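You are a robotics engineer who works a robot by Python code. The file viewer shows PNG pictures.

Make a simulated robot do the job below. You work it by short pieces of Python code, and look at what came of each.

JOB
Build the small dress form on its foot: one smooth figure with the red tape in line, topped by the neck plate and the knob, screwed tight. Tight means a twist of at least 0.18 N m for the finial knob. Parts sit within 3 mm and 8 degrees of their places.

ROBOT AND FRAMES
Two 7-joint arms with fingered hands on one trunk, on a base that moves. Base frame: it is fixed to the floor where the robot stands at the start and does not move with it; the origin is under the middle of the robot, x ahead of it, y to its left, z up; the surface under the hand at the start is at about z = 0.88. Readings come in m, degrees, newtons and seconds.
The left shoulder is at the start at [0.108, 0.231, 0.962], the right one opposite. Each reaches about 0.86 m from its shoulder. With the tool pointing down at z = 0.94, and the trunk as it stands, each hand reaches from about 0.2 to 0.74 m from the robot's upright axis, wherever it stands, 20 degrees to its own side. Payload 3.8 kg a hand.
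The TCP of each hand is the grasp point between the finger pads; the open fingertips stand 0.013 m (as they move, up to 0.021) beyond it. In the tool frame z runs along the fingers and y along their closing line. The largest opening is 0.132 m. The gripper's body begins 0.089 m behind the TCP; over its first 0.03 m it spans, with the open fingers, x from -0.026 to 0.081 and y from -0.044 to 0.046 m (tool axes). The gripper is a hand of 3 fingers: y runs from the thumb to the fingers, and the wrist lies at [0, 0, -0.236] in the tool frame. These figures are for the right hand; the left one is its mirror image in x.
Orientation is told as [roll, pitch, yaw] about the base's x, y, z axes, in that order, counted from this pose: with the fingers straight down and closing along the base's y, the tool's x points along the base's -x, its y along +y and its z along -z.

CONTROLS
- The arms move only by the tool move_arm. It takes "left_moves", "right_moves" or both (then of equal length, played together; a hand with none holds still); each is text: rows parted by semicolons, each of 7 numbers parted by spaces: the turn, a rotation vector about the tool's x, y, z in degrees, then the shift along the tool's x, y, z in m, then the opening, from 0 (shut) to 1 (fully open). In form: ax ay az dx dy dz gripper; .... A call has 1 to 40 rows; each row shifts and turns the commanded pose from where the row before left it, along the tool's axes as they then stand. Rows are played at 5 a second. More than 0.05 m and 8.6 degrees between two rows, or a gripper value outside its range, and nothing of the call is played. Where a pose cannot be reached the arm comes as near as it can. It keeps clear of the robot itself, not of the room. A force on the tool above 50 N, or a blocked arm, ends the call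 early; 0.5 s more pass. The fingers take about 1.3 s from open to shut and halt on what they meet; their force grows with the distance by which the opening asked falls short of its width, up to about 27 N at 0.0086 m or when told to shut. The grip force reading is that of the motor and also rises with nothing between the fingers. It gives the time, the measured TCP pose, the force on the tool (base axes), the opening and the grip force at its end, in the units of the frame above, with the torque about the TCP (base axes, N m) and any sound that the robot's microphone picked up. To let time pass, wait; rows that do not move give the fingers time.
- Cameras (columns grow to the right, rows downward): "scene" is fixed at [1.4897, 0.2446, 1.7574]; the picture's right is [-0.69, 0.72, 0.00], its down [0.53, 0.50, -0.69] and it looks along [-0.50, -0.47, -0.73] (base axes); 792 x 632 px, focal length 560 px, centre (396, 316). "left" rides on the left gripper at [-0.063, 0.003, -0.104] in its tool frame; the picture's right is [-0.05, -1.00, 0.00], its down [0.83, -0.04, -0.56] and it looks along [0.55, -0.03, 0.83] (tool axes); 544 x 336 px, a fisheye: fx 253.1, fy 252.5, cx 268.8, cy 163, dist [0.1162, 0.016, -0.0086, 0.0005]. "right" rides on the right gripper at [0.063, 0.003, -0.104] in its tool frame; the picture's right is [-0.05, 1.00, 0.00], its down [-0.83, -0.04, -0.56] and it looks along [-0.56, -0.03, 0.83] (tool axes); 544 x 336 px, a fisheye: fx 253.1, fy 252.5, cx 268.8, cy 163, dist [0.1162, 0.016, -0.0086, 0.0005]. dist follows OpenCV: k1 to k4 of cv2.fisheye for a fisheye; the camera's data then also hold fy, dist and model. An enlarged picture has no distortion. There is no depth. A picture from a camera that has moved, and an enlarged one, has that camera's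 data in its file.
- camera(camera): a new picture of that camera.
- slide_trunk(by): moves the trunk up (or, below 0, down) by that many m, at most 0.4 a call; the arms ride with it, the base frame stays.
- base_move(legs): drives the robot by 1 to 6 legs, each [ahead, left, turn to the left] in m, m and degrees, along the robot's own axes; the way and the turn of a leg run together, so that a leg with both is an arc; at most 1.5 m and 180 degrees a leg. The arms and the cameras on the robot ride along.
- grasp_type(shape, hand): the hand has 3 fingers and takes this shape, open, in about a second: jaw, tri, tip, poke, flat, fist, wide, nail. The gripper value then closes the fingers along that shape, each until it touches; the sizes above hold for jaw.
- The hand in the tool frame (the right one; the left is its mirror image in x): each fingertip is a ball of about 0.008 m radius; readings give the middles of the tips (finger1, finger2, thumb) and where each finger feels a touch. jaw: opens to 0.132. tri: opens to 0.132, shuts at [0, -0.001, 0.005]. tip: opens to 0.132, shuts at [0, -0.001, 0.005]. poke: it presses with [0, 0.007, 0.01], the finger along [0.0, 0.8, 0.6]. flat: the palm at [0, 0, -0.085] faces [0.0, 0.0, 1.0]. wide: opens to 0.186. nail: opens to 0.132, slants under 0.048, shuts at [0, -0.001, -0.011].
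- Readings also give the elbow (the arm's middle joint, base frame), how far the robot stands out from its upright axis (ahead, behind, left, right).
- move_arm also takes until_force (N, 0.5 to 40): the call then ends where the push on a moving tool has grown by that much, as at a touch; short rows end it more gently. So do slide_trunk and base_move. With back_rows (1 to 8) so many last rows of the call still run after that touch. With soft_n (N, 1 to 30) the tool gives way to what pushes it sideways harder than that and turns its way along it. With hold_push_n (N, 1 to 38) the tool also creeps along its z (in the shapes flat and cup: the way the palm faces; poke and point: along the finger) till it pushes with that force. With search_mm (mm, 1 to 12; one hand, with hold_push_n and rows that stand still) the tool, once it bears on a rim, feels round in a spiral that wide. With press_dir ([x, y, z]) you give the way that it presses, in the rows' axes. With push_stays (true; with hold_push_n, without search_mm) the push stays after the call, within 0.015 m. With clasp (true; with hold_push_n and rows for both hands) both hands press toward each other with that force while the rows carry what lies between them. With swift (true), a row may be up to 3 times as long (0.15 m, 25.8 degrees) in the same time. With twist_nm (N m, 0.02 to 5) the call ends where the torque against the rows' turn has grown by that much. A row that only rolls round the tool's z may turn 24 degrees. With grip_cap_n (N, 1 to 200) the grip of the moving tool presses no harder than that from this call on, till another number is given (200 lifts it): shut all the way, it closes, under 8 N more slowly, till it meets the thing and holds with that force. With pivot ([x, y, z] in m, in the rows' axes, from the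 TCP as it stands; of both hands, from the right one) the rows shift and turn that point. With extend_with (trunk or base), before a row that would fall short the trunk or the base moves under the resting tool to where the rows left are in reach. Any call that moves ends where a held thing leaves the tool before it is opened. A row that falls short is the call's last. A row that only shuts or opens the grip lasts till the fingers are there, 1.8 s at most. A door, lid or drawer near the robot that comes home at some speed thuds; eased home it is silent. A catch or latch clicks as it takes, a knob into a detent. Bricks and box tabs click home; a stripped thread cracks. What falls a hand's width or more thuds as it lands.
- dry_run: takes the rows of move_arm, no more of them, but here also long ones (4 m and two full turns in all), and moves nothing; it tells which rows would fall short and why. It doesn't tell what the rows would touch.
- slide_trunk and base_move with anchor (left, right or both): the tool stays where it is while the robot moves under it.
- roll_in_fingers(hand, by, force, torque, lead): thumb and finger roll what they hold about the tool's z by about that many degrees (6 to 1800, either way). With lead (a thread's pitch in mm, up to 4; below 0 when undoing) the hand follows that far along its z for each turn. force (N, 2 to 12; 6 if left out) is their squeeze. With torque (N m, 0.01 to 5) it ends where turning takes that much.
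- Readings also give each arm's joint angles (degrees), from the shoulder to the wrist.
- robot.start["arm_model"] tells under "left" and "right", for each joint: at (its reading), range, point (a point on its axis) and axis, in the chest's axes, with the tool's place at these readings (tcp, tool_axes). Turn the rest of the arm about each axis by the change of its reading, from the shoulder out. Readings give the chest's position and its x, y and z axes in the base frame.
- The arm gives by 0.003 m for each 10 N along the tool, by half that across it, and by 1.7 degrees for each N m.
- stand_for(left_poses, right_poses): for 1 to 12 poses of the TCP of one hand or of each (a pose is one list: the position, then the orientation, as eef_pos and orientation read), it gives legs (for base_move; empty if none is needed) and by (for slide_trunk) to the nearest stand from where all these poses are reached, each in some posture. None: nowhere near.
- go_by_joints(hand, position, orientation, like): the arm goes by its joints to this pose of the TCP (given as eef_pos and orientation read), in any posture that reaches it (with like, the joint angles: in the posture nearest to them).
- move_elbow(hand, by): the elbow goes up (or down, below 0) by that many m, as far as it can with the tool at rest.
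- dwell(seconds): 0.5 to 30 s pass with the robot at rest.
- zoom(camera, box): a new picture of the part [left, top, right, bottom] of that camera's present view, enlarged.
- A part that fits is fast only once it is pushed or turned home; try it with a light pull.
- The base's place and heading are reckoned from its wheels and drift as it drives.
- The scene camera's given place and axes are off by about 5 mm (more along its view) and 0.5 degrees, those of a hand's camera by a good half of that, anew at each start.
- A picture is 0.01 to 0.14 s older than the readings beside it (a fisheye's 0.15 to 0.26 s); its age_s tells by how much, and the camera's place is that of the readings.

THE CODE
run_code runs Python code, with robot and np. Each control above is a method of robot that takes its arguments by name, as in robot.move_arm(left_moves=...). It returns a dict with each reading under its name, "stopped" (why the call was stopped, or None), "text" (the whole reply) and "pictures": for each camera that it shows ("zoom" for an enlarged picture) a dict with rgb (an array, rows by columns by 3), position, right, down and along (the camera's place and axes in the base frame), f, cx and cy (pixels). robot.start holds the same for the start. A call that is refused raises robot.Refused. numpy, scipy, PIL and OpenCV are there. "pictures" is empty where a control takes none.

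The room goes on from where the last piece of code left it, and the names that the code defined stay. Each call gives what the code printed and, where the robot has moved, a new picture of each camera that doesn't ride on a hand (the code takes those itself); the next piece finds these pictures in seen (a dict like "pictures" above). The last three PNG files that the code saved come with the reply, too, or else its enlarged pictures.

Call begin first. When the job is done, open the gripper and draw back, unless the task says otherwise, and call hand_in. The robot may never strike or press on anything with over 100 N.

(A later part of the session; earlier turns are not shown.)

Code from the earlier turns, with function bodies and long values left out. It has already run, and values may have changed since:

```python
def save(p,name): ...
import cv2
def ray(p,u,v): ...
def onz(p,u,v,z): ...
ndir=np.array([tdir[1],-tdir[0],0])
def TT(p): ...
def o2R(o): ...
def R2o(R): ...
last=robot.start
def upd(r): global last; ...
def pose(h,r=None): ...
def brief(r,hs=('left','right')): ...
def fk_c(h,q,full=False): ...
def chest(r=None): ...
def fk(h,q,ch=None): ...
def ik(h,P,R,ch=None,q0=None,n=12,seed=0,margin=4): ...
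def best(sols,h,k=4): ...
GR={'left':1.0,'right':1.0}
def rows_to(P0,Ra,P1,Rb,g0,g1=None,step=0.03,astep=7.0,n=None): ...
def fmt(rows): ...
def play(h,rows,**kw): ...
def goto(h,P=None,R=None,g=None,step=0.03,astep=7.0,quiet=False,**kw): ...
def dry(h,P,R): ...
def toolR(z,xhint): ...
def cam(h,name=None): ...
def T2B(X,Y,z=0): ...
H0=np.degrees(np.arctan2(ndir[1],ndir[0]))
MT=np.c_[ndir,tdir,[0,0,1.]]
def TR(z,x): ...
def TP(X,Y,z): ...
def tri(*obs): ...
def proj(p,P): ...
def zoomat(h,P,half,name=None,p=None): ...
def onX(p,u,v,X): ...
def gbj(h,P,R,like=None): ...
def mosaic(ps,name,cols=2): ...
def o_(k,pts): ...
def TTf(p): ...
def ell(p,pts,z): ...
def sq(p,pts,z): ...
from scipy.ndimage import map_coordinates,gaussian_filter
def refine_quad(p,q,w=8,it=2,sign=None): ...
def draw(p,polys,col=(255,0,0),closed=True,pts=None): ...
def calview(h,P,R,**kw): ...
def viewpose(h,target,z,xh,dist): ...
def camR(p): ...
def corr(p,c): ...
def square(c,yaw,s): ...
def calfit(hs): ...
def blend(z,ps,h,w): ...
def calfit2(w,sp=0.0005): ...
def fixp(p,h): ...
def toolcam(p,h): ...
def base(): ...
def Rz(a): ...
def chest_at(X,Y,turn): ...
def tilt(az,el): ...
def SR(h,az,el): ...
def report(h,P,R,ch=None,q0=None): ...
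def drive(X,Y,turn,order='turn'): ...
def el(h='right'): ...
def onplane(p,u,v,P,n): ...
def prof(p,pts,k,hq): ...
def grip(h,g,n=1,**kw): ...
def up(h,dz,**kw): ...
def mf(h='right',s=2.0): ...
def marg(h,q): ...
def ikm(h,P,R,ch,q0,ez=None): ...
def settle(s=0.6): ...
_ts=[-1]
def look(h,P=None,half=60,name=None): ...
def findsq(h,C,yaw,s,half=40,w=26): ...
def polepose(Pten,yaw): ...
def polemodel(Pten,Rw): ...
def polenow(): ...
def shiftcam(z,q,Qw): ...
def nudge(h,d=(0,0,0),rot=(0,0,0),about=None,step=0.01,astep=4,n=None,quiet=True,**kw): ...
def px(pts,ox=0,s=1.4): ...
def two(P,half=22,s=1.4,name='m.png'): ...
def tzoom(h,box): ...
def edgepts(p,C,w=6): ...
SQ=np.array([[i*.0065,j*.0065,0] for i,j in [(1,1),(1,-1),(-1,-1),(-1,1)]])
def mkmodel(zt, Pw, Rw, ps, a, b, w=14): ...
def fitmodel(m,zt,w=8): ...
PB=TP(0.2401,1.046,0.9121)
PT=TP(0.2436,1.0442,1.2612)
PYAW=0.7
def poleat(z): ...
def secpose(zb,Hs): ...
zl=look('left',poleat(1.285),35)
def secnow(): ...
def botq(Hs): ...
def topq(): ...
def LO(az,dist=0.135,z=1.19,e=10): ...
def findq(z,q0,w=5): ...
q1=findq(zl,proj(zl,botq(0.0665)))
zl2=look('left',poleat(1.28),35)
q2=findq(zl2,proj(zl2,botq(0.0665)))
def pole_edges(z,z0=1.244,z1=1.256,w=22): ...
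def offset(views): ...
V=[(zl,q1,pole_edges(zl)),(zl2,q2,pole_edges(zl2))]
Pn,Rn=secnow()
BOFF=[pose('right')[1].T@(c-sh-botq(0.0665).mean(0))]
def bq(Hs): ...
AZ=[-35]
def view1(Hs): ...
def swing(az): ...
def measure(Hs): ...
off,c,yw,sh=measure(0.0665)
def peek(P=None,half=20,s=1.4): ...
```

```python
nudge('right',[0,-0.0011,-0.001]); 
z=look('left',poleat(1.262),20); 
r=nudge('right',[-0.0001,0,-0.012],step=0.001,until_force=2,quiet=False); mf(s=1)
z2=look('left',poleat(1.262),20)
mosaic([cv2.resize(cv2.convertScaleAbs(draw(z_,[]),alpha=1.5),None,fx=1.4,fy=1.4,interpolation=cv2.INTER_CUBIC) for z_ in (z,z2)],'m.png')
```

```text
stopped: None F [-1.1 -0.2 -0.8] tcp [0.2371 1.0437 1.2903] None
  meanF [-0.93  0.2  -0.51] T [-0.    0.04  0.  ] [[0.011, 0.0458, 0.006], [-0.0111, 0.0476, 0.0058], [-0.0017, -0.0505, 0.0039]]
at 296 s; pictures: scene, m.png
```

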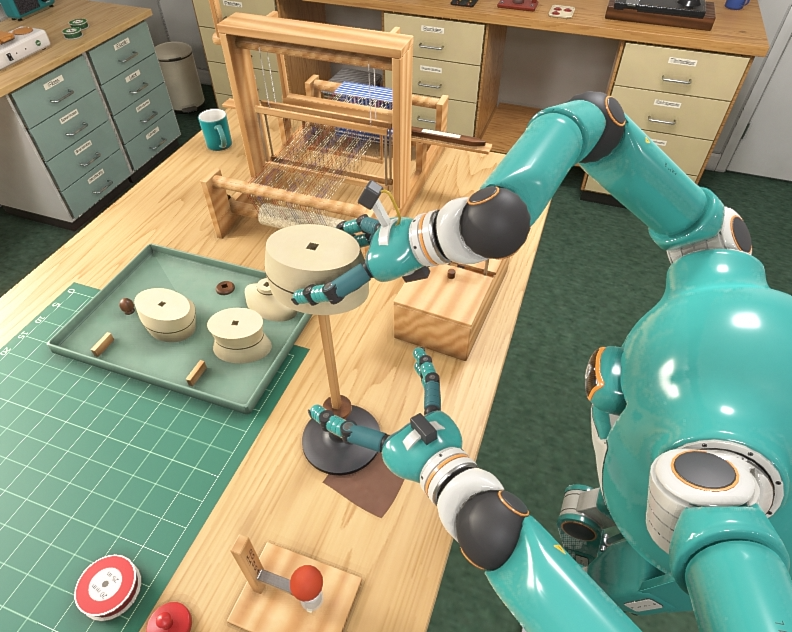

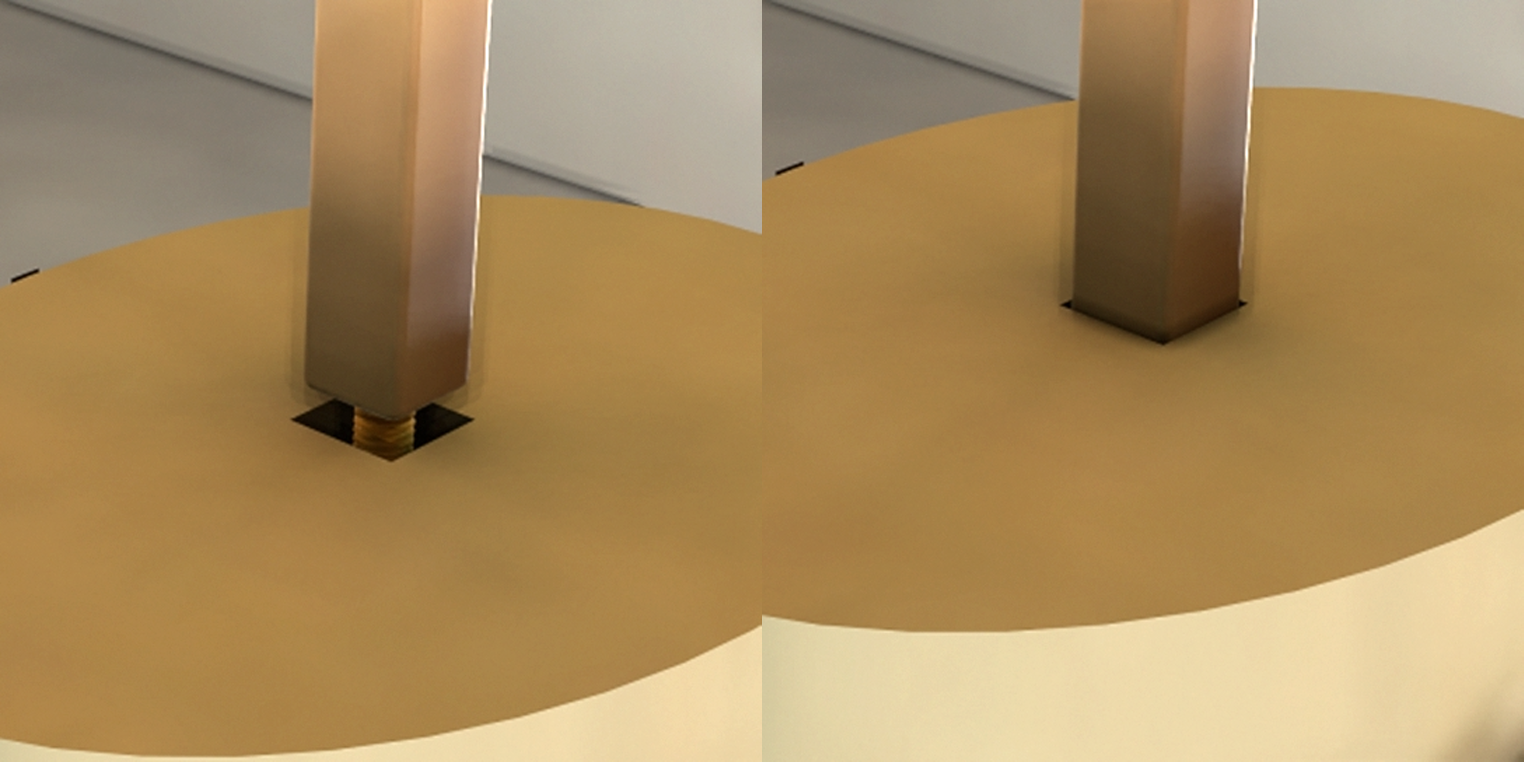

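```python
def force(h='right',s=1.5):
    r=upd(robot.dwell(seconds=s)); _ts[0]=last['t']; return MT.T@np.array(r[h+'_mean force'])
def secinfo(Hs):
    b=bq(Hs).mean(0); Rn=MT.T@secnow()[1]; return TTf(b),np.degrees([-Rn[1,2],Rn[0,2],np.arctan2(Rn[1,0],Rn[0,0])])
def leftaway():
    swing(-82); goto('left',*LO(-82,dist=0.22),quiet=True)
leftaway()
b,a=secinfo(0.0665); print(b.round(4),a.round(2),force().round(2))
nudge('right',[-0.003,0.0012,-0.004],rot=[-a[0],-a[1],0],about=bq(0.0665).mean(0),n=4,until_force=3)
F=force(); b,a=secinfo(0.0665); print(b.round(4),a.round(2),F.round(2))
for i in range(3):
    r=nudge('right',[0,0,-0.025],step=0.005,until_force=3)
    F=force(); b,a=secinfo(0.0665); print(b.round(4),a.round(2),F.round(2))
    if r['stopped'] or np.hypot(*F[:2])>1: break
look('right',name='r.png');
```

```text
[0.2434 1.0444 1.2535] [0.23 0.72 0.55] [-0.81  0.23 -0.95]
[0.2409 1.0462 1.2496] [0.   0.02 0.51] [ 0.13  0.09 -1.09]
[0.2398 1.0465 1.2235] [0.   0.02 0.51] [ 0.18 -0.25 -1.  ]
[0.2415 1.0457 1.1994] [0.   0.02 0.51] [ 0.3  -0.01 -1.17]
[0.2396 1.0454 1.1732] [0.   0.02 0.51] [ 0.04  0.24 -1.19]
at 313 s; pictures: scene, r.png
```

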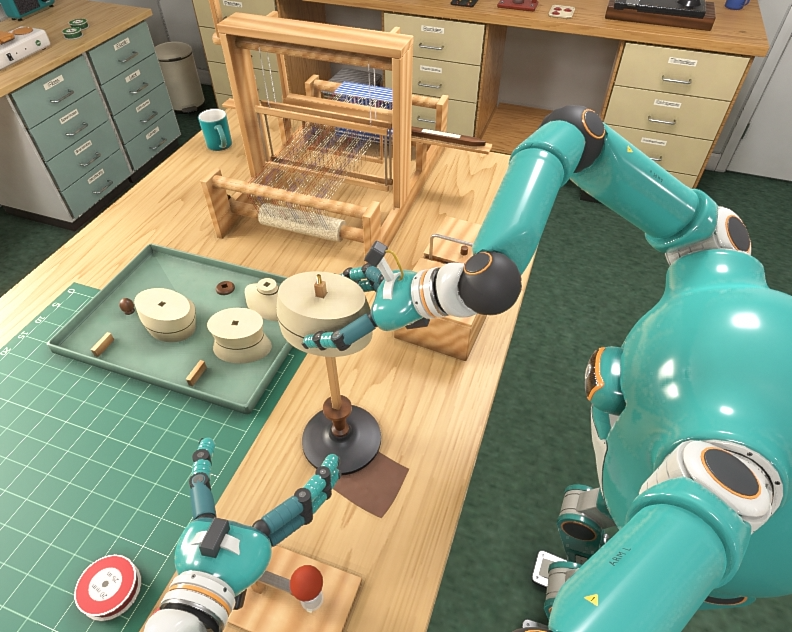

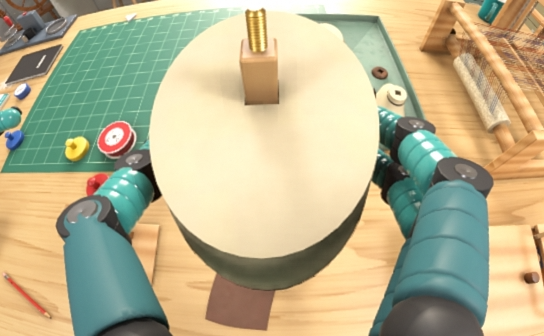

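```python
def slide_down(Hs,zstop,seg=0.03):
    F=np.zeros(3)
    while True:
        b,a=secinfo(Hs); left=b[2]-zstop
        if left<0.002: break
        d=np.where(np.abs(F[:2])>0.5,np.clip(F[:2]*0.0007,-.0012,.0012),0)
        r=nudge('right',[d[0],d[1],-min(seg,left)],step=0.005,until_force=3)
        F=force(); b,a=secinfo(Hs); print(b.round(4),a.round(2),F.round(2),last['right_joint angles'])
        if r['stopped'] or np.hypot(*F[:2])>2: return False
    return True
ok=slide_down(0.0665,0.992); el()
if ok:
    r=nudge('right',[0,0,-0.016],step=0.001,until_force=3,quiet=False); print(force().round(2),secinfo(0.0665))
look('right',name='r.png');
```

```text
[0.2407 1.0449 1.1445] [0.05 0.02 0.5 ] [ 1.38 -0.53 -0.4 ] [143.4, 20.6, -91.0, 86.4, -115.6, 80.9, 10.0]
[0.2416 1.0451 1.1145] [0.   0.02 0.51] [-0.18  0.09 -1.04] [141.2, 19.5, -92.6, 88.0, -118.2, 80.5, 13.3]
[0.241  1.0454 1.0812] [0.   0.02 0.51] [ 0.4   0.31 -1.21] [138.0, 17.9, -94.9, 89.5, -121.2, 79.9, 17.4]
[0.2415 1.0453 1.052 ] [0.05 0.02 0.5 ] [ 0.08  0.71 -0.54] [135.7, 16.5, -96.6, 90.5, -123.9, 79.8, 20.6]
[0.2415 1.0458 1.0224] [0.   0.02 0.41] [-0.12 -0.02 -1.27] [133.1, 14.5, -98.5, 90.3, -126.7, 79.6, 23.4]
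[0.2399 1.0459 0.9919] [0.   0.02 0.51] [-0.04 -0.2  -1.07] [130.7, 12.9, -100.3, 90.4, -129.3, 79.6, 26.1]
  elbow [0.024 0.77  1.268] tcp [0.2322 1.0444 1.0276]
  stopped: stopped in row 13 (right hand): the force on the tool changed by as much as was asked; the commanded pose now lies on the row's line, as far along as the tool got F [ 1.2 -0.7  1. ] tcp [0.233  1.0447 1.0174] None
[-0.08 -0.46  0.84] (array([0.24081178, 1.04618817, 0.98166956]), array([ 0.052651  , -0.0838069 ,  0.49592125]))
at 338 s; pictures: scene, r.png
```

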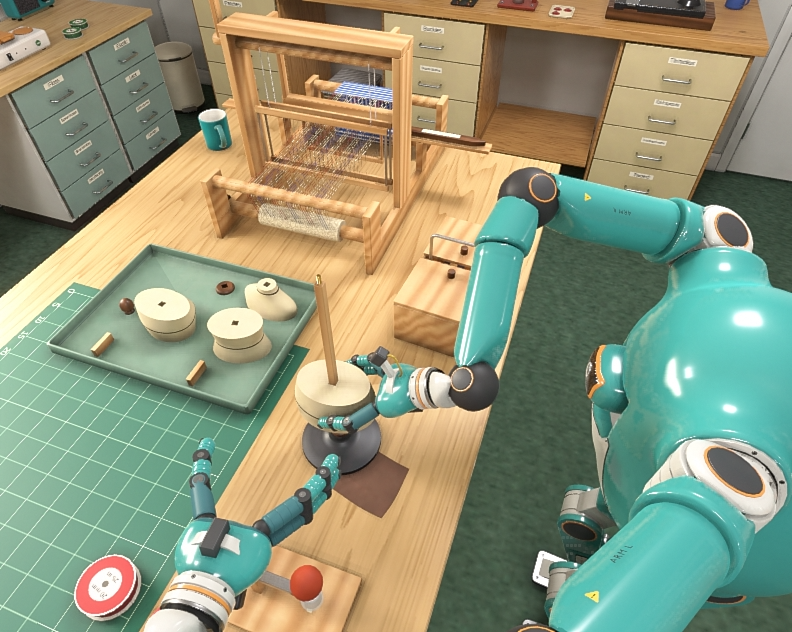

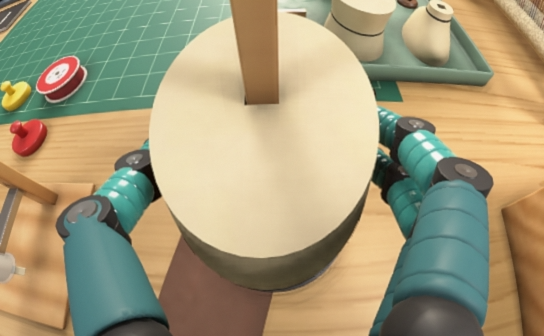

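```python
r=grip('right',0.95)
r=play('right',[[0,0,0,0,0,-0.015,GR['right']]]*7); el()
r=goto('right',TP(0.17,0.86,1.15),SR('right',5,35),quiet=True); el()
r=goto('left',*LO(-70,dist=0.27,z=1.22),quiet=True); el('left')
r=drive(-0.24,0.895,-0.8)
print(dry('right',TP(0.46,0.895,1.03),SR('right',18,40)))
r=goto('right',TP(0.46,0.895,1.03),SR('right',18,40),g=0.8); el()
zC,qC=findsq('right',TP(0.517,0.915,0.955),18,0.013,half=60); print(sq(zC,qC,0.955)); save(dict(rgb=draw(zC,[qC])),'z.png'); look('right',name='r.png');
```

```text
t 339.0 stopped None
  right [1.1797, -0.1857, 1.0178] [-0.1, 61.2, 115.7] F [0.0, 0.3, -0.2] T [0.02, -0.02, 0.0] w 0.1256 gf 0.0 q [129.8, 12.1, -100.8, 89.8, -130.2, 79.4, 26.6]
  tips [[0.0119, 0.0712, 0.0051], [-0.0123, 0.0709, 0.0044], [-0.0003, -0.0713, 0.0044]] {}
  elbow [0.002 0.775 1.308] tcp [0.1424 1.0432 1.0695]
  elbow [-0.024  0.55   1.354] tcp [0.1697 0.8588 1.1491]
  elbow [-0.214  1.438  1.25 ] tcp [0.1514 1.2971 1.2172]
base [-0.241  0.896  0.   ] -0.5 None None
every row is in reach
right fingertips at the last pose, as now bent (base frame): [[1.091, -0.511, 1.035], [1.081, -0.499, 1.017], [1.191, -0.408, 1.026]]
t 347.9 stopped None
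  right [1.1371, -0.4561, 1.0293] [-0.1, 49.9, 132.0] F [-0.2, 0.3, -0.3] T [-0.01, -0.01, -0.01] w 0.1053 gf 0.1 q [119.8, 41.6, -97.4, 82.7, -117.4, 45.2, -21.3]
  elbow [0.124 0.597 1.25 ] tcp [0.4619 0.894  1.0293]
(array([0.516 , 0.9222]), array([12.9, 13. , 12.8, 12.8]), 15.4)
at 349 s; pictures: scene, z.png, r.png
```

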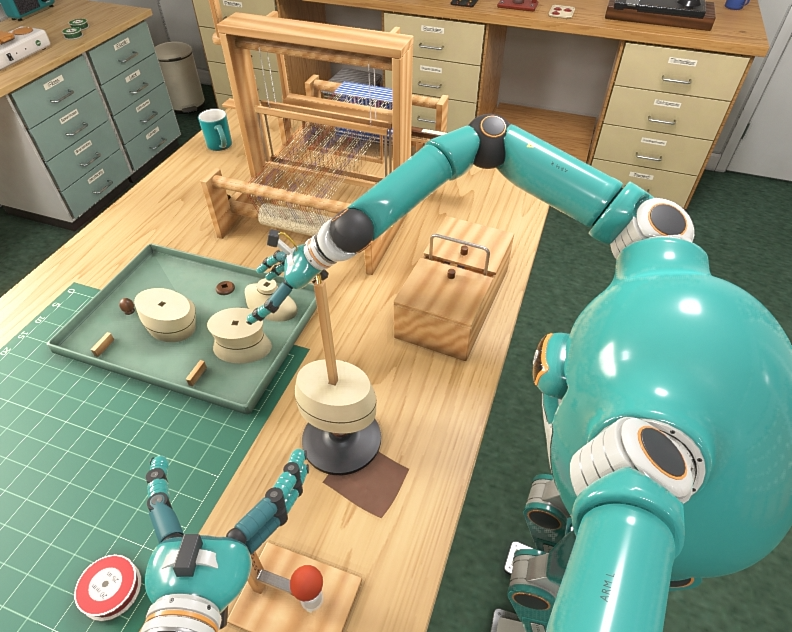

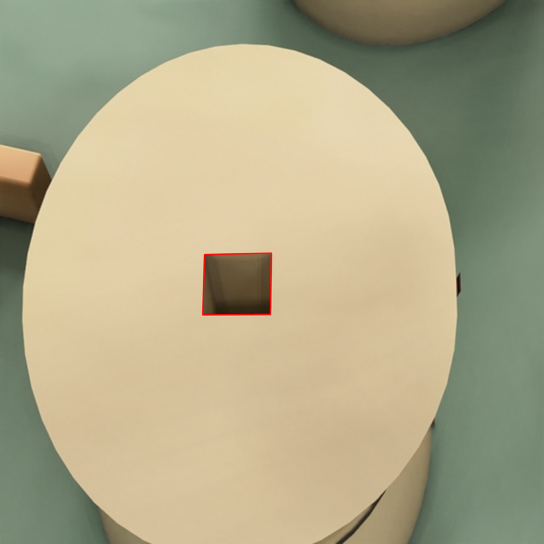

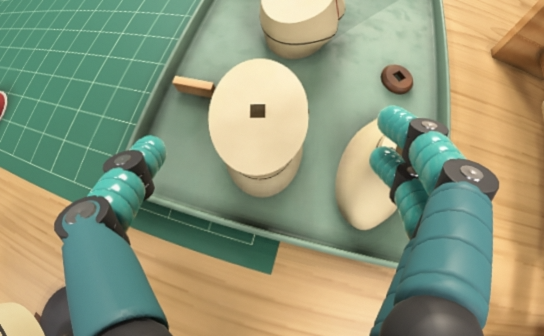

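```python
c,_,yw=sq(zC,qC,0.9535)
Rg=SR('right',yw,30); Pg=TP(c[0],c[1],0.918)-Rg[:,2]*0.005
print(dry('right',Pg,Rg))
r=goto('right',Pg+[0,0,0.065]-0.01*ndir,Rg,quiet=True)
z2,q2=findsq('right',TP(c[0],c[1],0.9535),yw,0.013,half=50)
for zz in (0.952,0.9535,0.955): print(zz,sq(zC,qC,zz),sq(z2,q2,zz))
c,_,yw=sq(z2,q2,0.9535); Rg=SR('right',yw,30); Pg=TP(c[0],c[1],0.918)-Rg[:,2]*0.005
r=goto('right',Pg,Rg,step=0.008,until_force=3); settle(); el()
look('right',name='r.png');
```

```text
every row is in reach
right fingertips at the last pose, as now bent (base frame): [[1.143, -0.538, 0.929], [1.136, -0.53, 0.908], [1.232, -0.454, 0.919]]
0.952 (array([0.5175, 0.9228]), array([13.1, 13.2, 13. , 13. ]), 15.4) (array([0.5179, 0.9226]), array([13.3, 13.3, 13.3, 13.3]), 15.6)
0.9535 (array([0.5167, 0.9225]), array([13. , 13.1, 12.9, 12.9]), 15.4) (array([0.5171, 0.9224]), array([13.2, 13.2, 13.2, 13.1]), 15.6)
0.955 (array([0.516 , 0.9222]), array([12.9, 13. , 12.8, 12.8]), 15.4) (array([0.5164, 0.9222]), array([13., 13., 13., 13.]), 15.6)
t 353.5 stopped None
  right [1.182, -0.4919, 0.9208] [0.1, 59.9, 129.9] F [0.6, -0.1, -0.9] T [0.0, 0.03, 0.01] w 0.1053 gf 0.0 q [104.5, 27.8, -97.7, 65.8, -148.8, 38.2, -1.7]
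  elbow [0.138 0.65  1.145] tcp [0.5133 0.9201 0.9209]
at 355 s; pictures: scene, r.png
```

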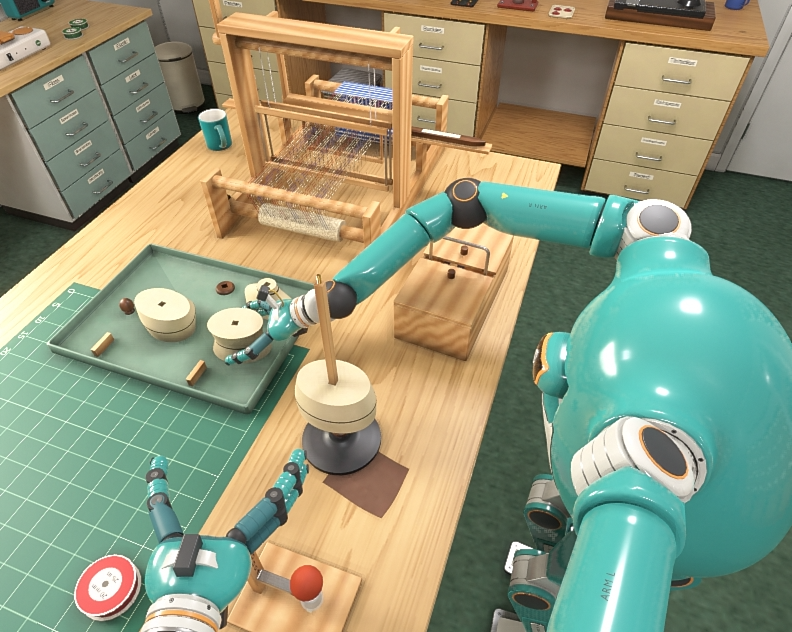

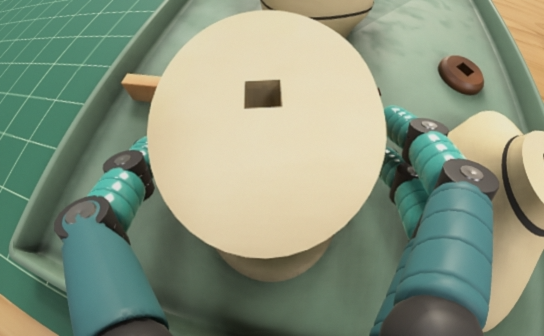

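```python
def top_z(h,C,yaw,half=40):
    z,q=findsq(h,C,yaw,0.013,half=half); zz=C[2]
    for i in range(3):
        c,s,yw=sq(z,q,zz); zz=z['position'][2]-(z['position'][2]-zz)*13.0/s.mean()
    c,s,yw=sq(z,q,zz); print('top',c,round(zz,4),yw); return TP(c[0],c[1],zz),yw
BOX=[120,0,420,300]
Pw,yw=top_z('right',TP(c[0],c[1],0.954),yw)
zt0=toolcam(tzoom('right',BOX),'right'); mC=mkmodel(zt0,Pw,MT@Rz(yw),pose('right'),0.055,0.042); _,_,i0=fitmodel(mC,zt0); HC=Pw[2]-0.8835
r=grip('right',0.0,grip_cap_n=15)
r=up('right',0.04,step=0.008)
SP,SRt,i1=fitmodel(mC,toolcam(tzoom('right',BOX),'right'),w=14); mosaic([i0,i1],'m.png'); print(force().round(2),last['right_touch'],HC)
```

```text
top [0.5168 0.9219] 0.9575 15.5
hole side [0.0129 0.013  0.0129 0.0128] dyaw 0.11
shift mm [-0. -0.  0.] rot [ 0.01  0.   -0.  ] med res 0.03
t 356.9 stopped None
  right [1.1824, -0.492, 0.921] [0.1, 59.9, 129.9] F [0.4, -0.2, 0.7] T [0.02, -0.03, 0.0] w 0.069 gf 15.4 q [104.5, 27.8, -97.7, 65.7, -148.7, 38.2, -1.8]
  tips [[0.0123, 0.0397, 0.0049], [-0.0115, 0.0427, 0.0051], [0.0002, -0.0456, 0.0034]] {'right_touch': [[0.0122, 0.0339, 0.0049], [-0.012, 0.0357, 0.0058], [-0.0009, -0.0387, 0.005]]}
t 358.6 stopped None
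  right [1.1823, -0.492, 0.9612] [0.2, 59.9, 129.9] F [-0.3, 1.3, -0.4] T [0.0, -0.01, -0.02] w 0.0681 gf 14.9 q [108.3, 30.1, -96.9, 68.6, -143.3, 39.8, -5.3]
shift mm [-0.6  2.5 -0. ] rot [-0.25 -0.19 -0.13] med res 0.11
[ 0.08  0.08 -0.65] [[0.012, 0.0334, 0.0043], [-0.0118, 0.0358, 0.0062], [-0.0002, -0.0402, 0.0043]] 0.07400979924593676
at 361 s; pictures: scene, m.png
```

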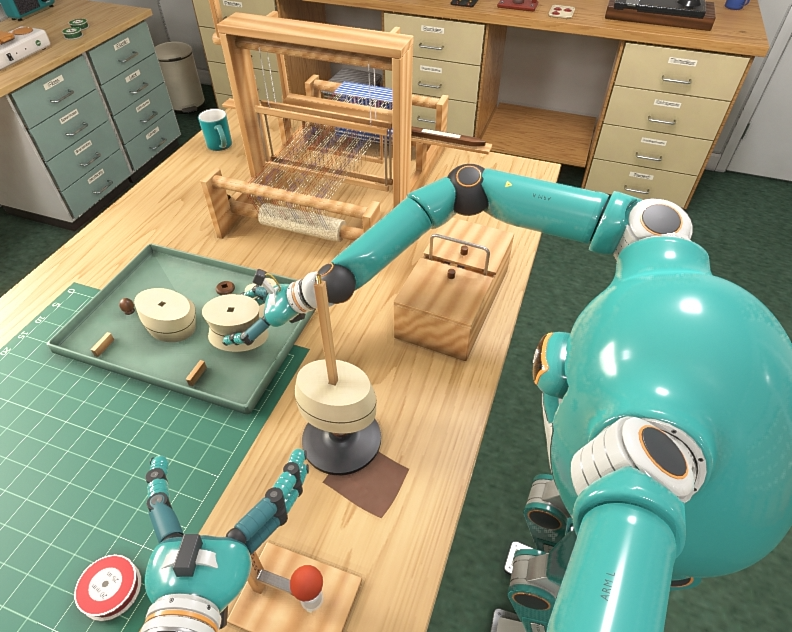

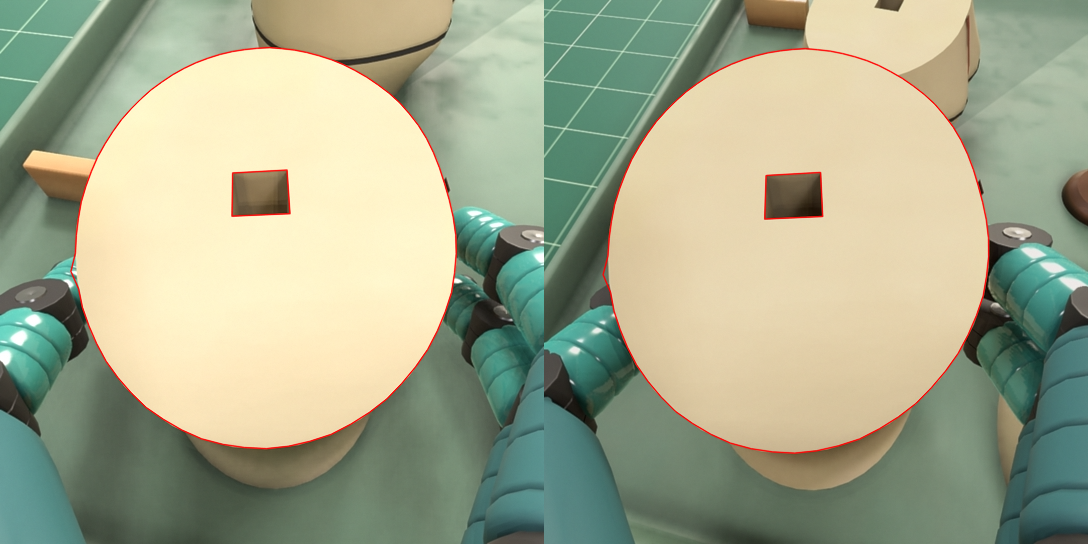

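```python
HC=0.073
r=up('right',0.1,quiet=True)
r=goto('right',TP(0.36,0.87,1.25),SR('right',5,30),quiet=True); el()
r=goto('right',TP(0.33,0.88,1.35),SR('right',0,30),quiet=True); el()
r=drive(-0.32,0.895,-0.5)
AZ[0]=-82; goto('left',*LO(-82,dist=0.2),quiet=True); goto('left',*LO(-82),quiet=True)
def repole(zlo=1.10,w=45):
    global PB,PT
    obs=[];ims=[]
    for k in range(2):
        if k: swing(-82 if AZ[0]>-60 else -38)
        for z0 in (zlo,1.244):
            z=look('left',poleat(z0+0.006),32); e,zm=pole_edges(z,z0,z0+0.012,w=w); obs.append((z,e,zm)); ims.append(draw(z,[],pts=e))
    S_=[]
    for i in range(2):
        A=[];b=[]
        for z,e,zm in obs[i::2]:
            o,d=ray(z,*e.mean(0)); n=np.cross(d,PT-PB); n/=np.linalg.norm(n); A.append(n[:2]); b.append(n@(o-poleat(zm)))
        S_.append(poleat(zm)+np.r_[np.linalg.solve(np.array(A),np.array(b)),0])
    f=lambda zz:S_[0]+(S_[1]-S_[0])*(zz-S_[0][2])/(S_[1][2]-S_[0][2])
    print('pole',TTf(S_[0]).round(4),TTf(S_[1]).round(4),'base',TTf(f(0.9121)).round(4))
    mosaic([cv2.resize(i,(380,380)) for i in ims],'m.png',4); return f(0.9121),f(1.2612)
nb,nt=repole()
```

```text
elbow [0.056 0.569 1.36 ] tcp [0.3594 0.8692 1.2479]
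  elbow [0.032 0.605 1.404] tcp [0.3331 0.8793 1.3478]
base [-0.323  0.893  0.   ] -0.8 None None
pole [0.2402 1.0471 1.106 ] [0.2404 1.0466 1.25  ] base [0.2399 1.0477 0.9121]
at 374 s; pictures: scene, m.png
```

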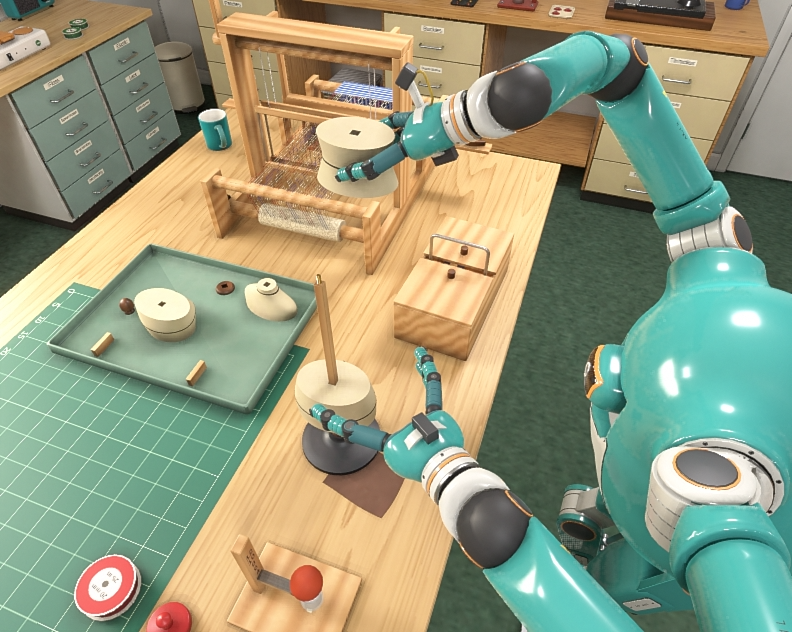

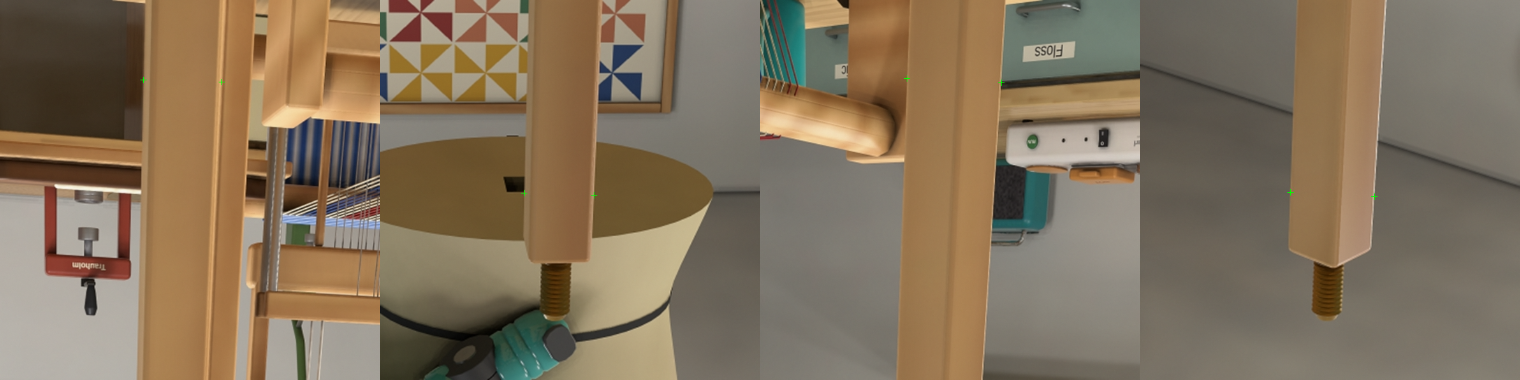

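```python
PB,PT=nb,nt; PYAW=0.5
SP,SRt,i1=fitmodel(mC,toolcam(tzoom('right',BOX),'right'),w=14)
P,R=secpose(1.297,HC)
r=goto('right',TP(0.24,0.95,1.345),R,quiet=True); r=goto('right',P,R,step=0.015,quiet=True); settle()
P,R=secpose(1.286,HC); r=goto('right',P,R,step=0.003,quiet=True); el()
BOFF[0]=np.zeros(3)
off,c,yw,sh=measure(HC); BOFF[0]=pose('right')[1].T@(c-sh-botq(HC).mean(0)); print(BOFF[0].round(4),secinfo(HC))
```

```text
shift mm [-0.6  2.6 -0. ] rot [-0.25 -0.34 -0.25] med res 0.2
  elbow [-0.046  0.755  1.391] tcp [0.2367 1.0425 1.3227]
hole z 1.2867 off mm [-2.89 -0.23] yaw 0.4 side 0.0127 pole shift mm [ 0.5 -0.5  0. ]
[-0.0007 -0.0004 -0.0018] (array([0.23751955, 1.04625921, 1.28666228]), array([0.15517122, 0.35984089, 0.64867509]))
at 383 s; pictures: scene, m.png
```

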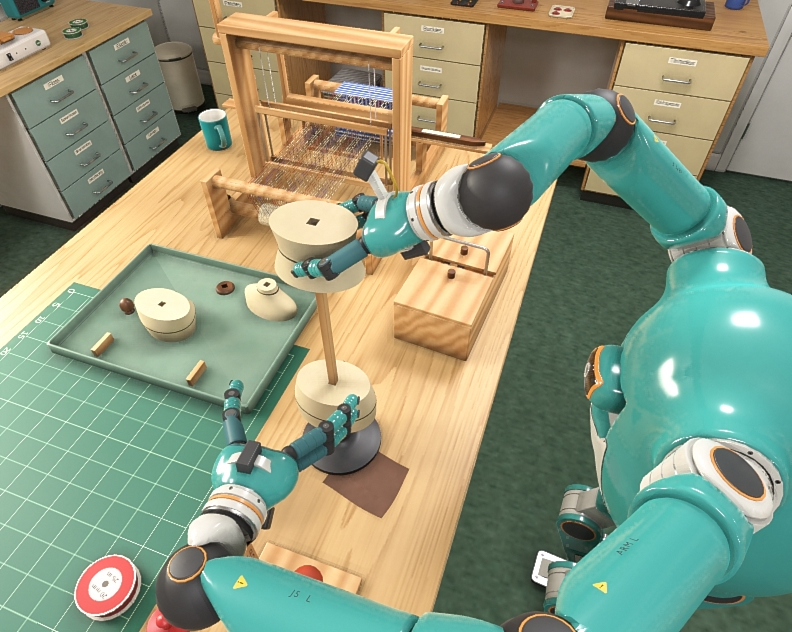

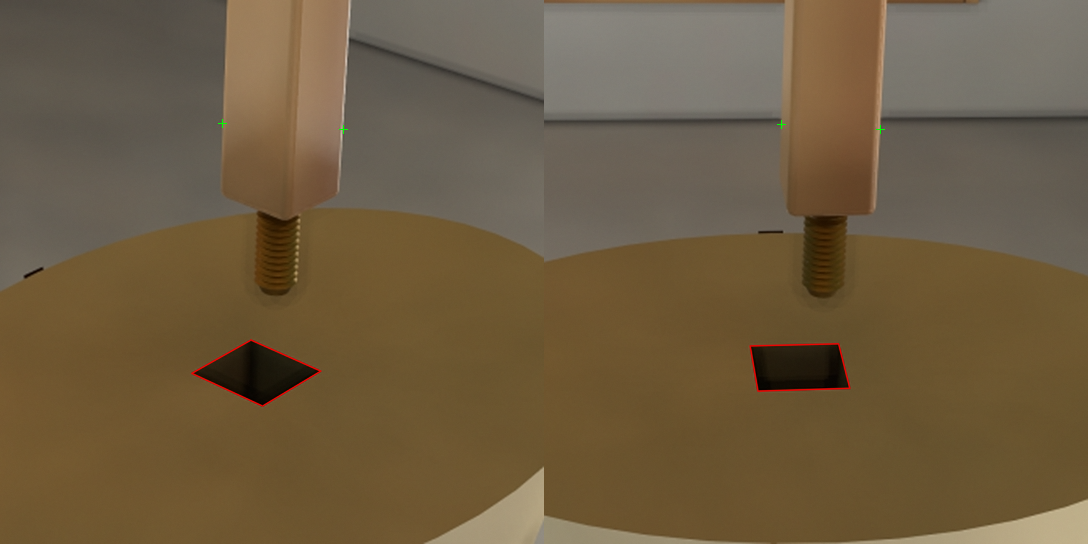

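```python
nudge('right',[-off[0]*0.9,-off[1],-0.005],n=3)
r=nudge('right',[0,0,-0.0165],step=0.002,until_force=2,quiet=False)
z1,z2=peek(); el()
```

```text
stopped: None F [-0.3 -0.3 -1.1] tcp [0.2401 1.0426 1.3001] None
  elbow [-0.04   0.756  1.382] tcp [0.24   1.0428 1.3003]
at 390 s; pictures: scene, m.png
```

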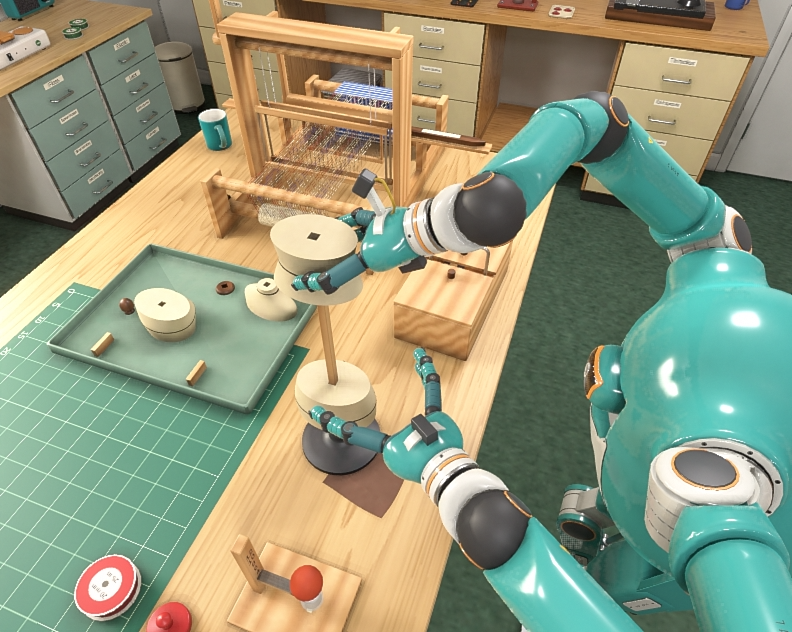

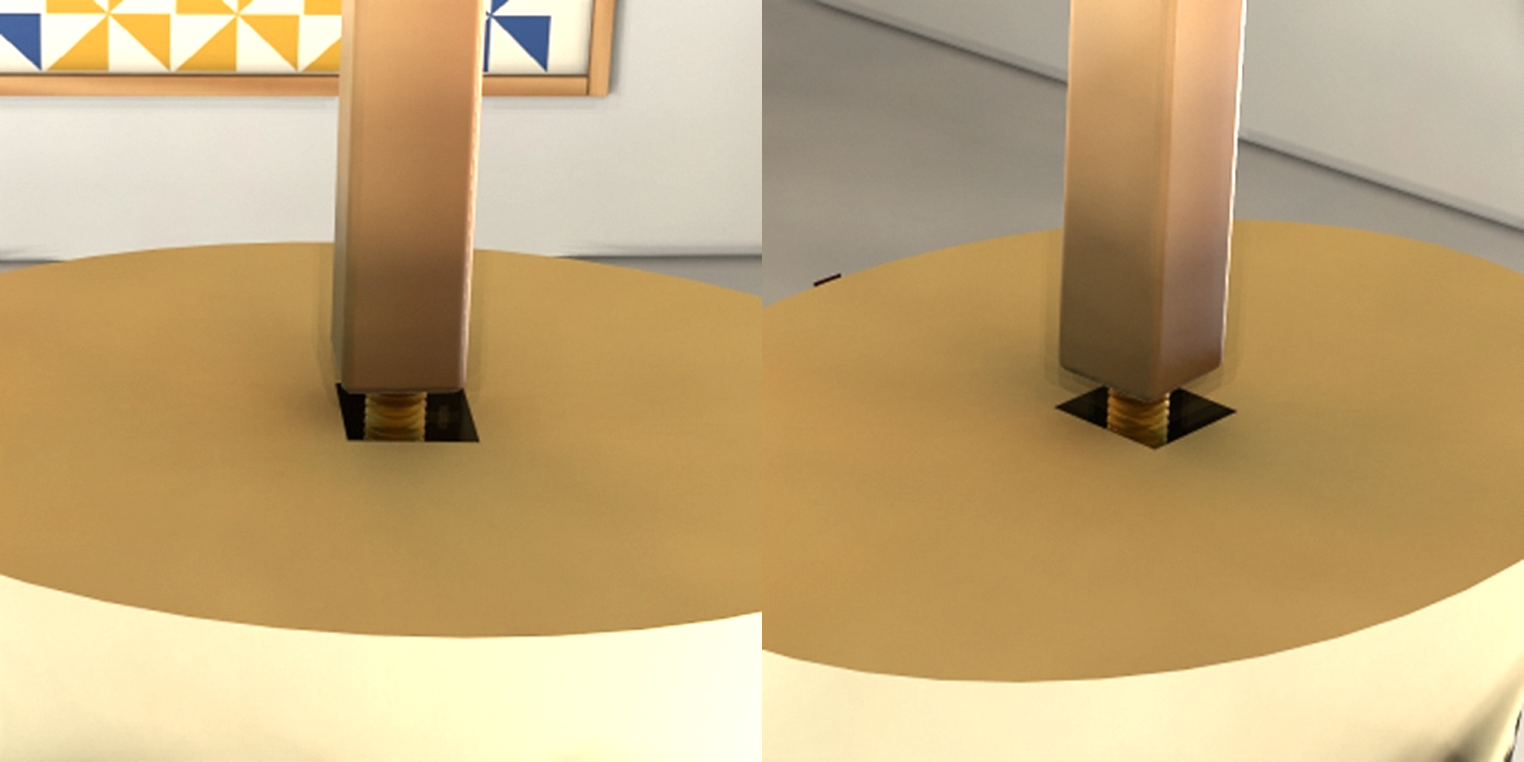

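```python
def enter(dx,dy):
    nudge('right',[dx,dy,-0.001]); 
    z=look('left',poleat(1.262),20); 
    r=nudge('right',[0,0,-0.012],step=0.001,until_force=2,quiet=False); print(force().round(2))
    z2=look('left',poleat(1.262),20)
    mosaic([cv2.resize(cv2.convertScaleAbs(draw(z_,[]),alpha=1.5),None,fx=1.2,fy=1.2,interpolation=cv2.INTER_CUBIC) for z_ in (z,z2)],'m.png')
enter(-0.001,0)
```

```text
stopped: None F [-0.9 -0.3  0.3] tcp [0.2381 1.0432 1.288 ] None
[-0.04 -0.13 -0.66]
at 395 s; pictures: scene, m.png
```

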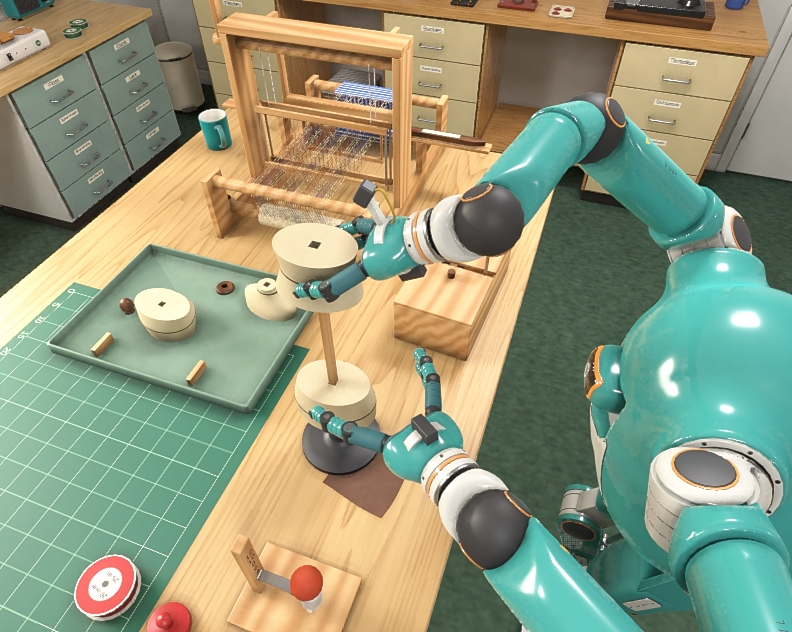

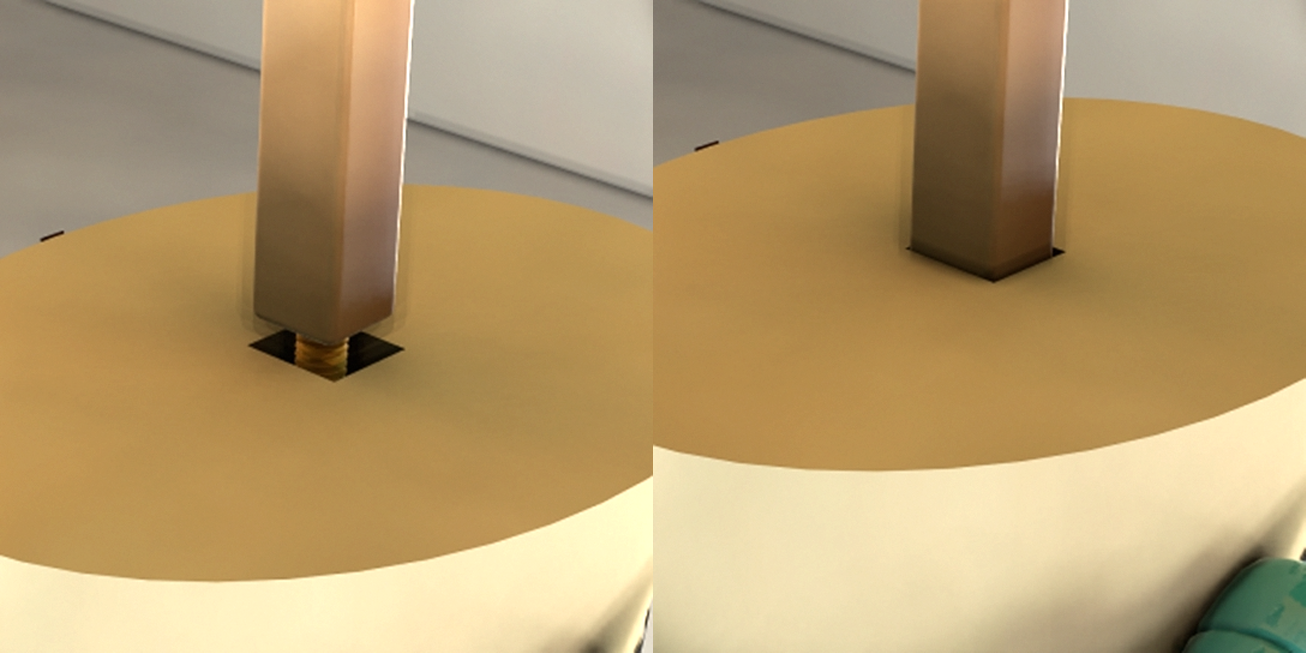

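```python
leftaway()
b,a=secinfo(HC); print(b.round(4),a.round(2))
nudge('right',[0,0,-0.004],rot=[-a[0],-a[1],0],about=bq(HC).mean(0),n=3,until_force=3)
ok=slide_down(HC,1.058); el()
if ok:
    r=nudge('right',[0,0,-0.016],step=0.001,until_force=3,quiet=False); print(force().round(2),secinfo(HC))
look('right',name='r.png'); z=zoomat('scene',TP(0.235,1.045,1.06),70,'z.png')
```

```text
[0.2395 1.047  1.2516] [0.16 0.46 0.55]
[0.2414 1.0478 1.2168] [-0.1  -0.14  0.52] [-0.16  0.07  0.03] [147.8, 20.8, -87.9, 75.9, -107.9, 81.4, -1.3]
[0.2421 1.0475 1.1873] [-0.2  -0.24  0.45] [-0.33  0.18 -0.44] [145.9, 20.6, -89.3, 79.3, -110.1, 80.7, 2.6]
[0.2411 1.0459 1.1581] [-0.2  -0.24  0.45] [-0.   -0.05 -0.5 ] [144.0, 20.1, -90.7, 82.4, -112.5, 80.3, 6.8]
[0.2412 1.0468 1.1265] [-0.15 -0.24  0.43] [-0.41  0.01 -0.64] [141.9, 19.3, -92.3, 84.8, -115.0, 79.9, 10.5]
[0.2412 1.0467 1.0968] [-0.15 -0.24  0.43] [-0.93  0.44 -0.68] [139.7, 18.3, -93.9, 86.6, -117.6, 79.6, 14.0]
[0.2412 1.0469 1.0665] [-0.1  -0.24  0.52] [-0.31 -0.   -0.56] [137.5, 16.9, -95.5, 87.8, -120.2, 79.4, 17.4]
[0.2417 1.0467 1.058 ] [-0.1  -0.24  0.52] [-0.37 -0.19 -0.44] [136.8, 16.5, -96.1, 88.1, -121.0, 79.3, 18.3]
  elbow [0.011 0.76  1.309] tcp [0.24   1.043  1.0942]
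  stopped: stopped in row 11 (right hand): the force on the tool changed by as much as was asked; the commanded pose now lies on the row's line, as far along as the tool got F [-1.4  0.1  0.2] tcp [0.2387 1.0438 1.0838] None
[-1.1   0.03  0.69] (array([0.24056269, 1.04750999, 1.04767111]), array([ 0.00476825, -0.34072067,  0.49002481]))
at 426 s; pictures: scene, r.png, z.png
```

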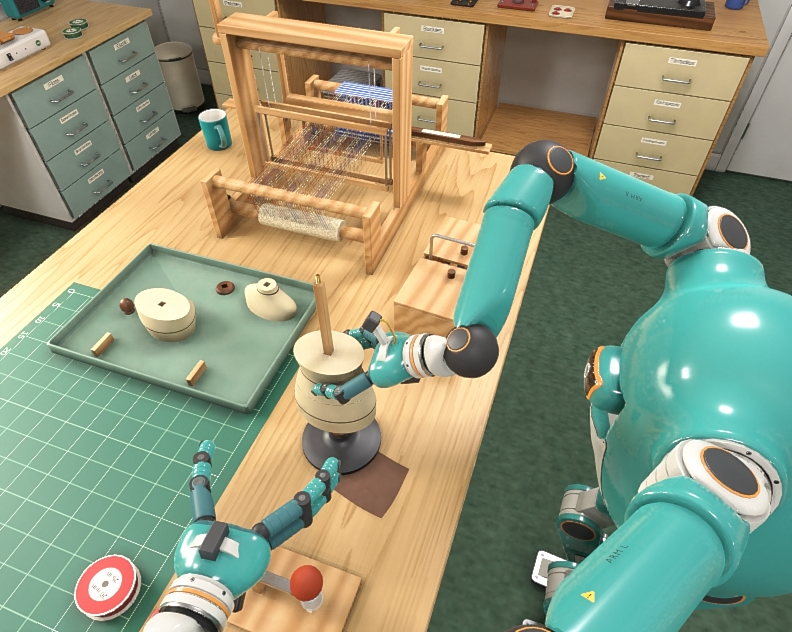

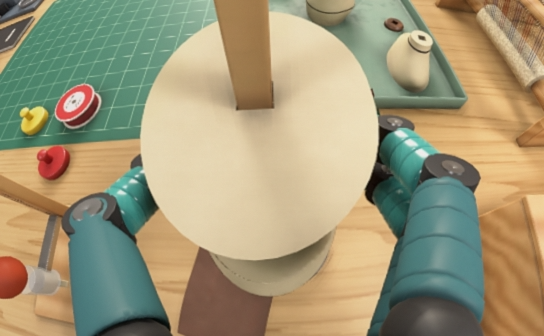

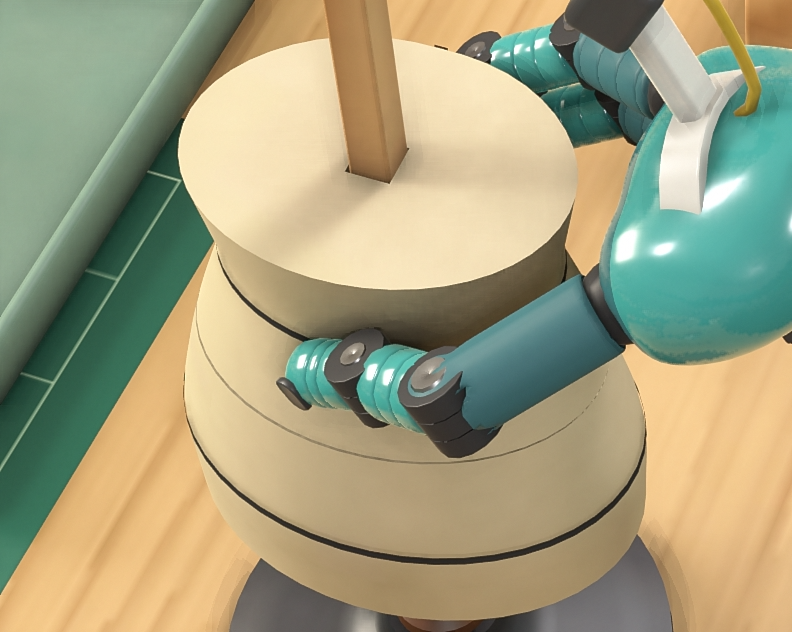

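```python
r=grip('right',0.9)
r=play('right',[[0,0,0,0,0,-0.015,GR['right']]]*7); el()
r=goto('right',TP(0.17,0.85,1.2),SR('right',5,35),quiet=True)
r=goto('right',TP(0.42,0.85,1.16),SR('right',10,40),quiet=True); el()
r=goto('left',*LO(-70,dist=0.3,z=1.22),quiet=True); el('left')
def drive_a(X,Y,turn,order='turn'):
    b,hd=base(); dh=(H0+turn-hd+180)%360-180; d=TP(X,Y,0)-b
    if order=='turn': v=Rz(-hd-dh)@d; legs=[[0,0,float(dh)],[float(v[0]),float(v[1]),0]]
    else: v=Rz(-hd)@d; legs=[[float(v[0]),float(v[1]),0],[0,0,float(dh)]]
    r=upd(robot.base_move(legs=legs,anchor='right')); b,hd=base(); print('base',TT(b),round(hd-H0,1),r['stopped']); brief(r,('right',)); el(); return r
r=drive_a(-0.25,0.92,50)
```

```text
t 428.0 stopped None
  right [1.1815, -0.1914, 1.0837] [-0.1, 59.8, 114.9] F [-0.6, -0.1, 0.6] T [0.0, -0.01, 0.02] w 0.1198 gf 0.0 q [137.2, 16.1, -97.4, 88.3, -121.0, 78.6, 19.5]
  tips [[0.0113, 0.067, 0.0059], [-0.0124, 0.067, 0.0049], [-0.0004, -0.0689, 0.0035]] {}
  elbow [-0.017  0.759  1.351] tcp [0.1469 1.0405 1.1359]
  elbow [0.031 0.607 1.288] tcp [0.4194 0.8492 1.1612]
  elbow [-0.223  1.436  1.245] tcp [0.1379 1.3283 1.2199]
base [-0.251  0.921  0.   ] 49.7 None
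t 444.8 stopped None
  right [1.0817, -0.4344, 1.1607] [-0.2, 50.2, 124.6] F [-0.4, 0.6, -0.8] T [0.0, 0.03, -0.01] w 0.12 gf 0.1 q [136.5, 133.3, -91.1, 131.2, -111.5, 87.6, -29.4]
  elbow [0.162 0.553 1.196] tcp [0.4193 0.8525 1.1607]
at 445 s; pictures: scene
```

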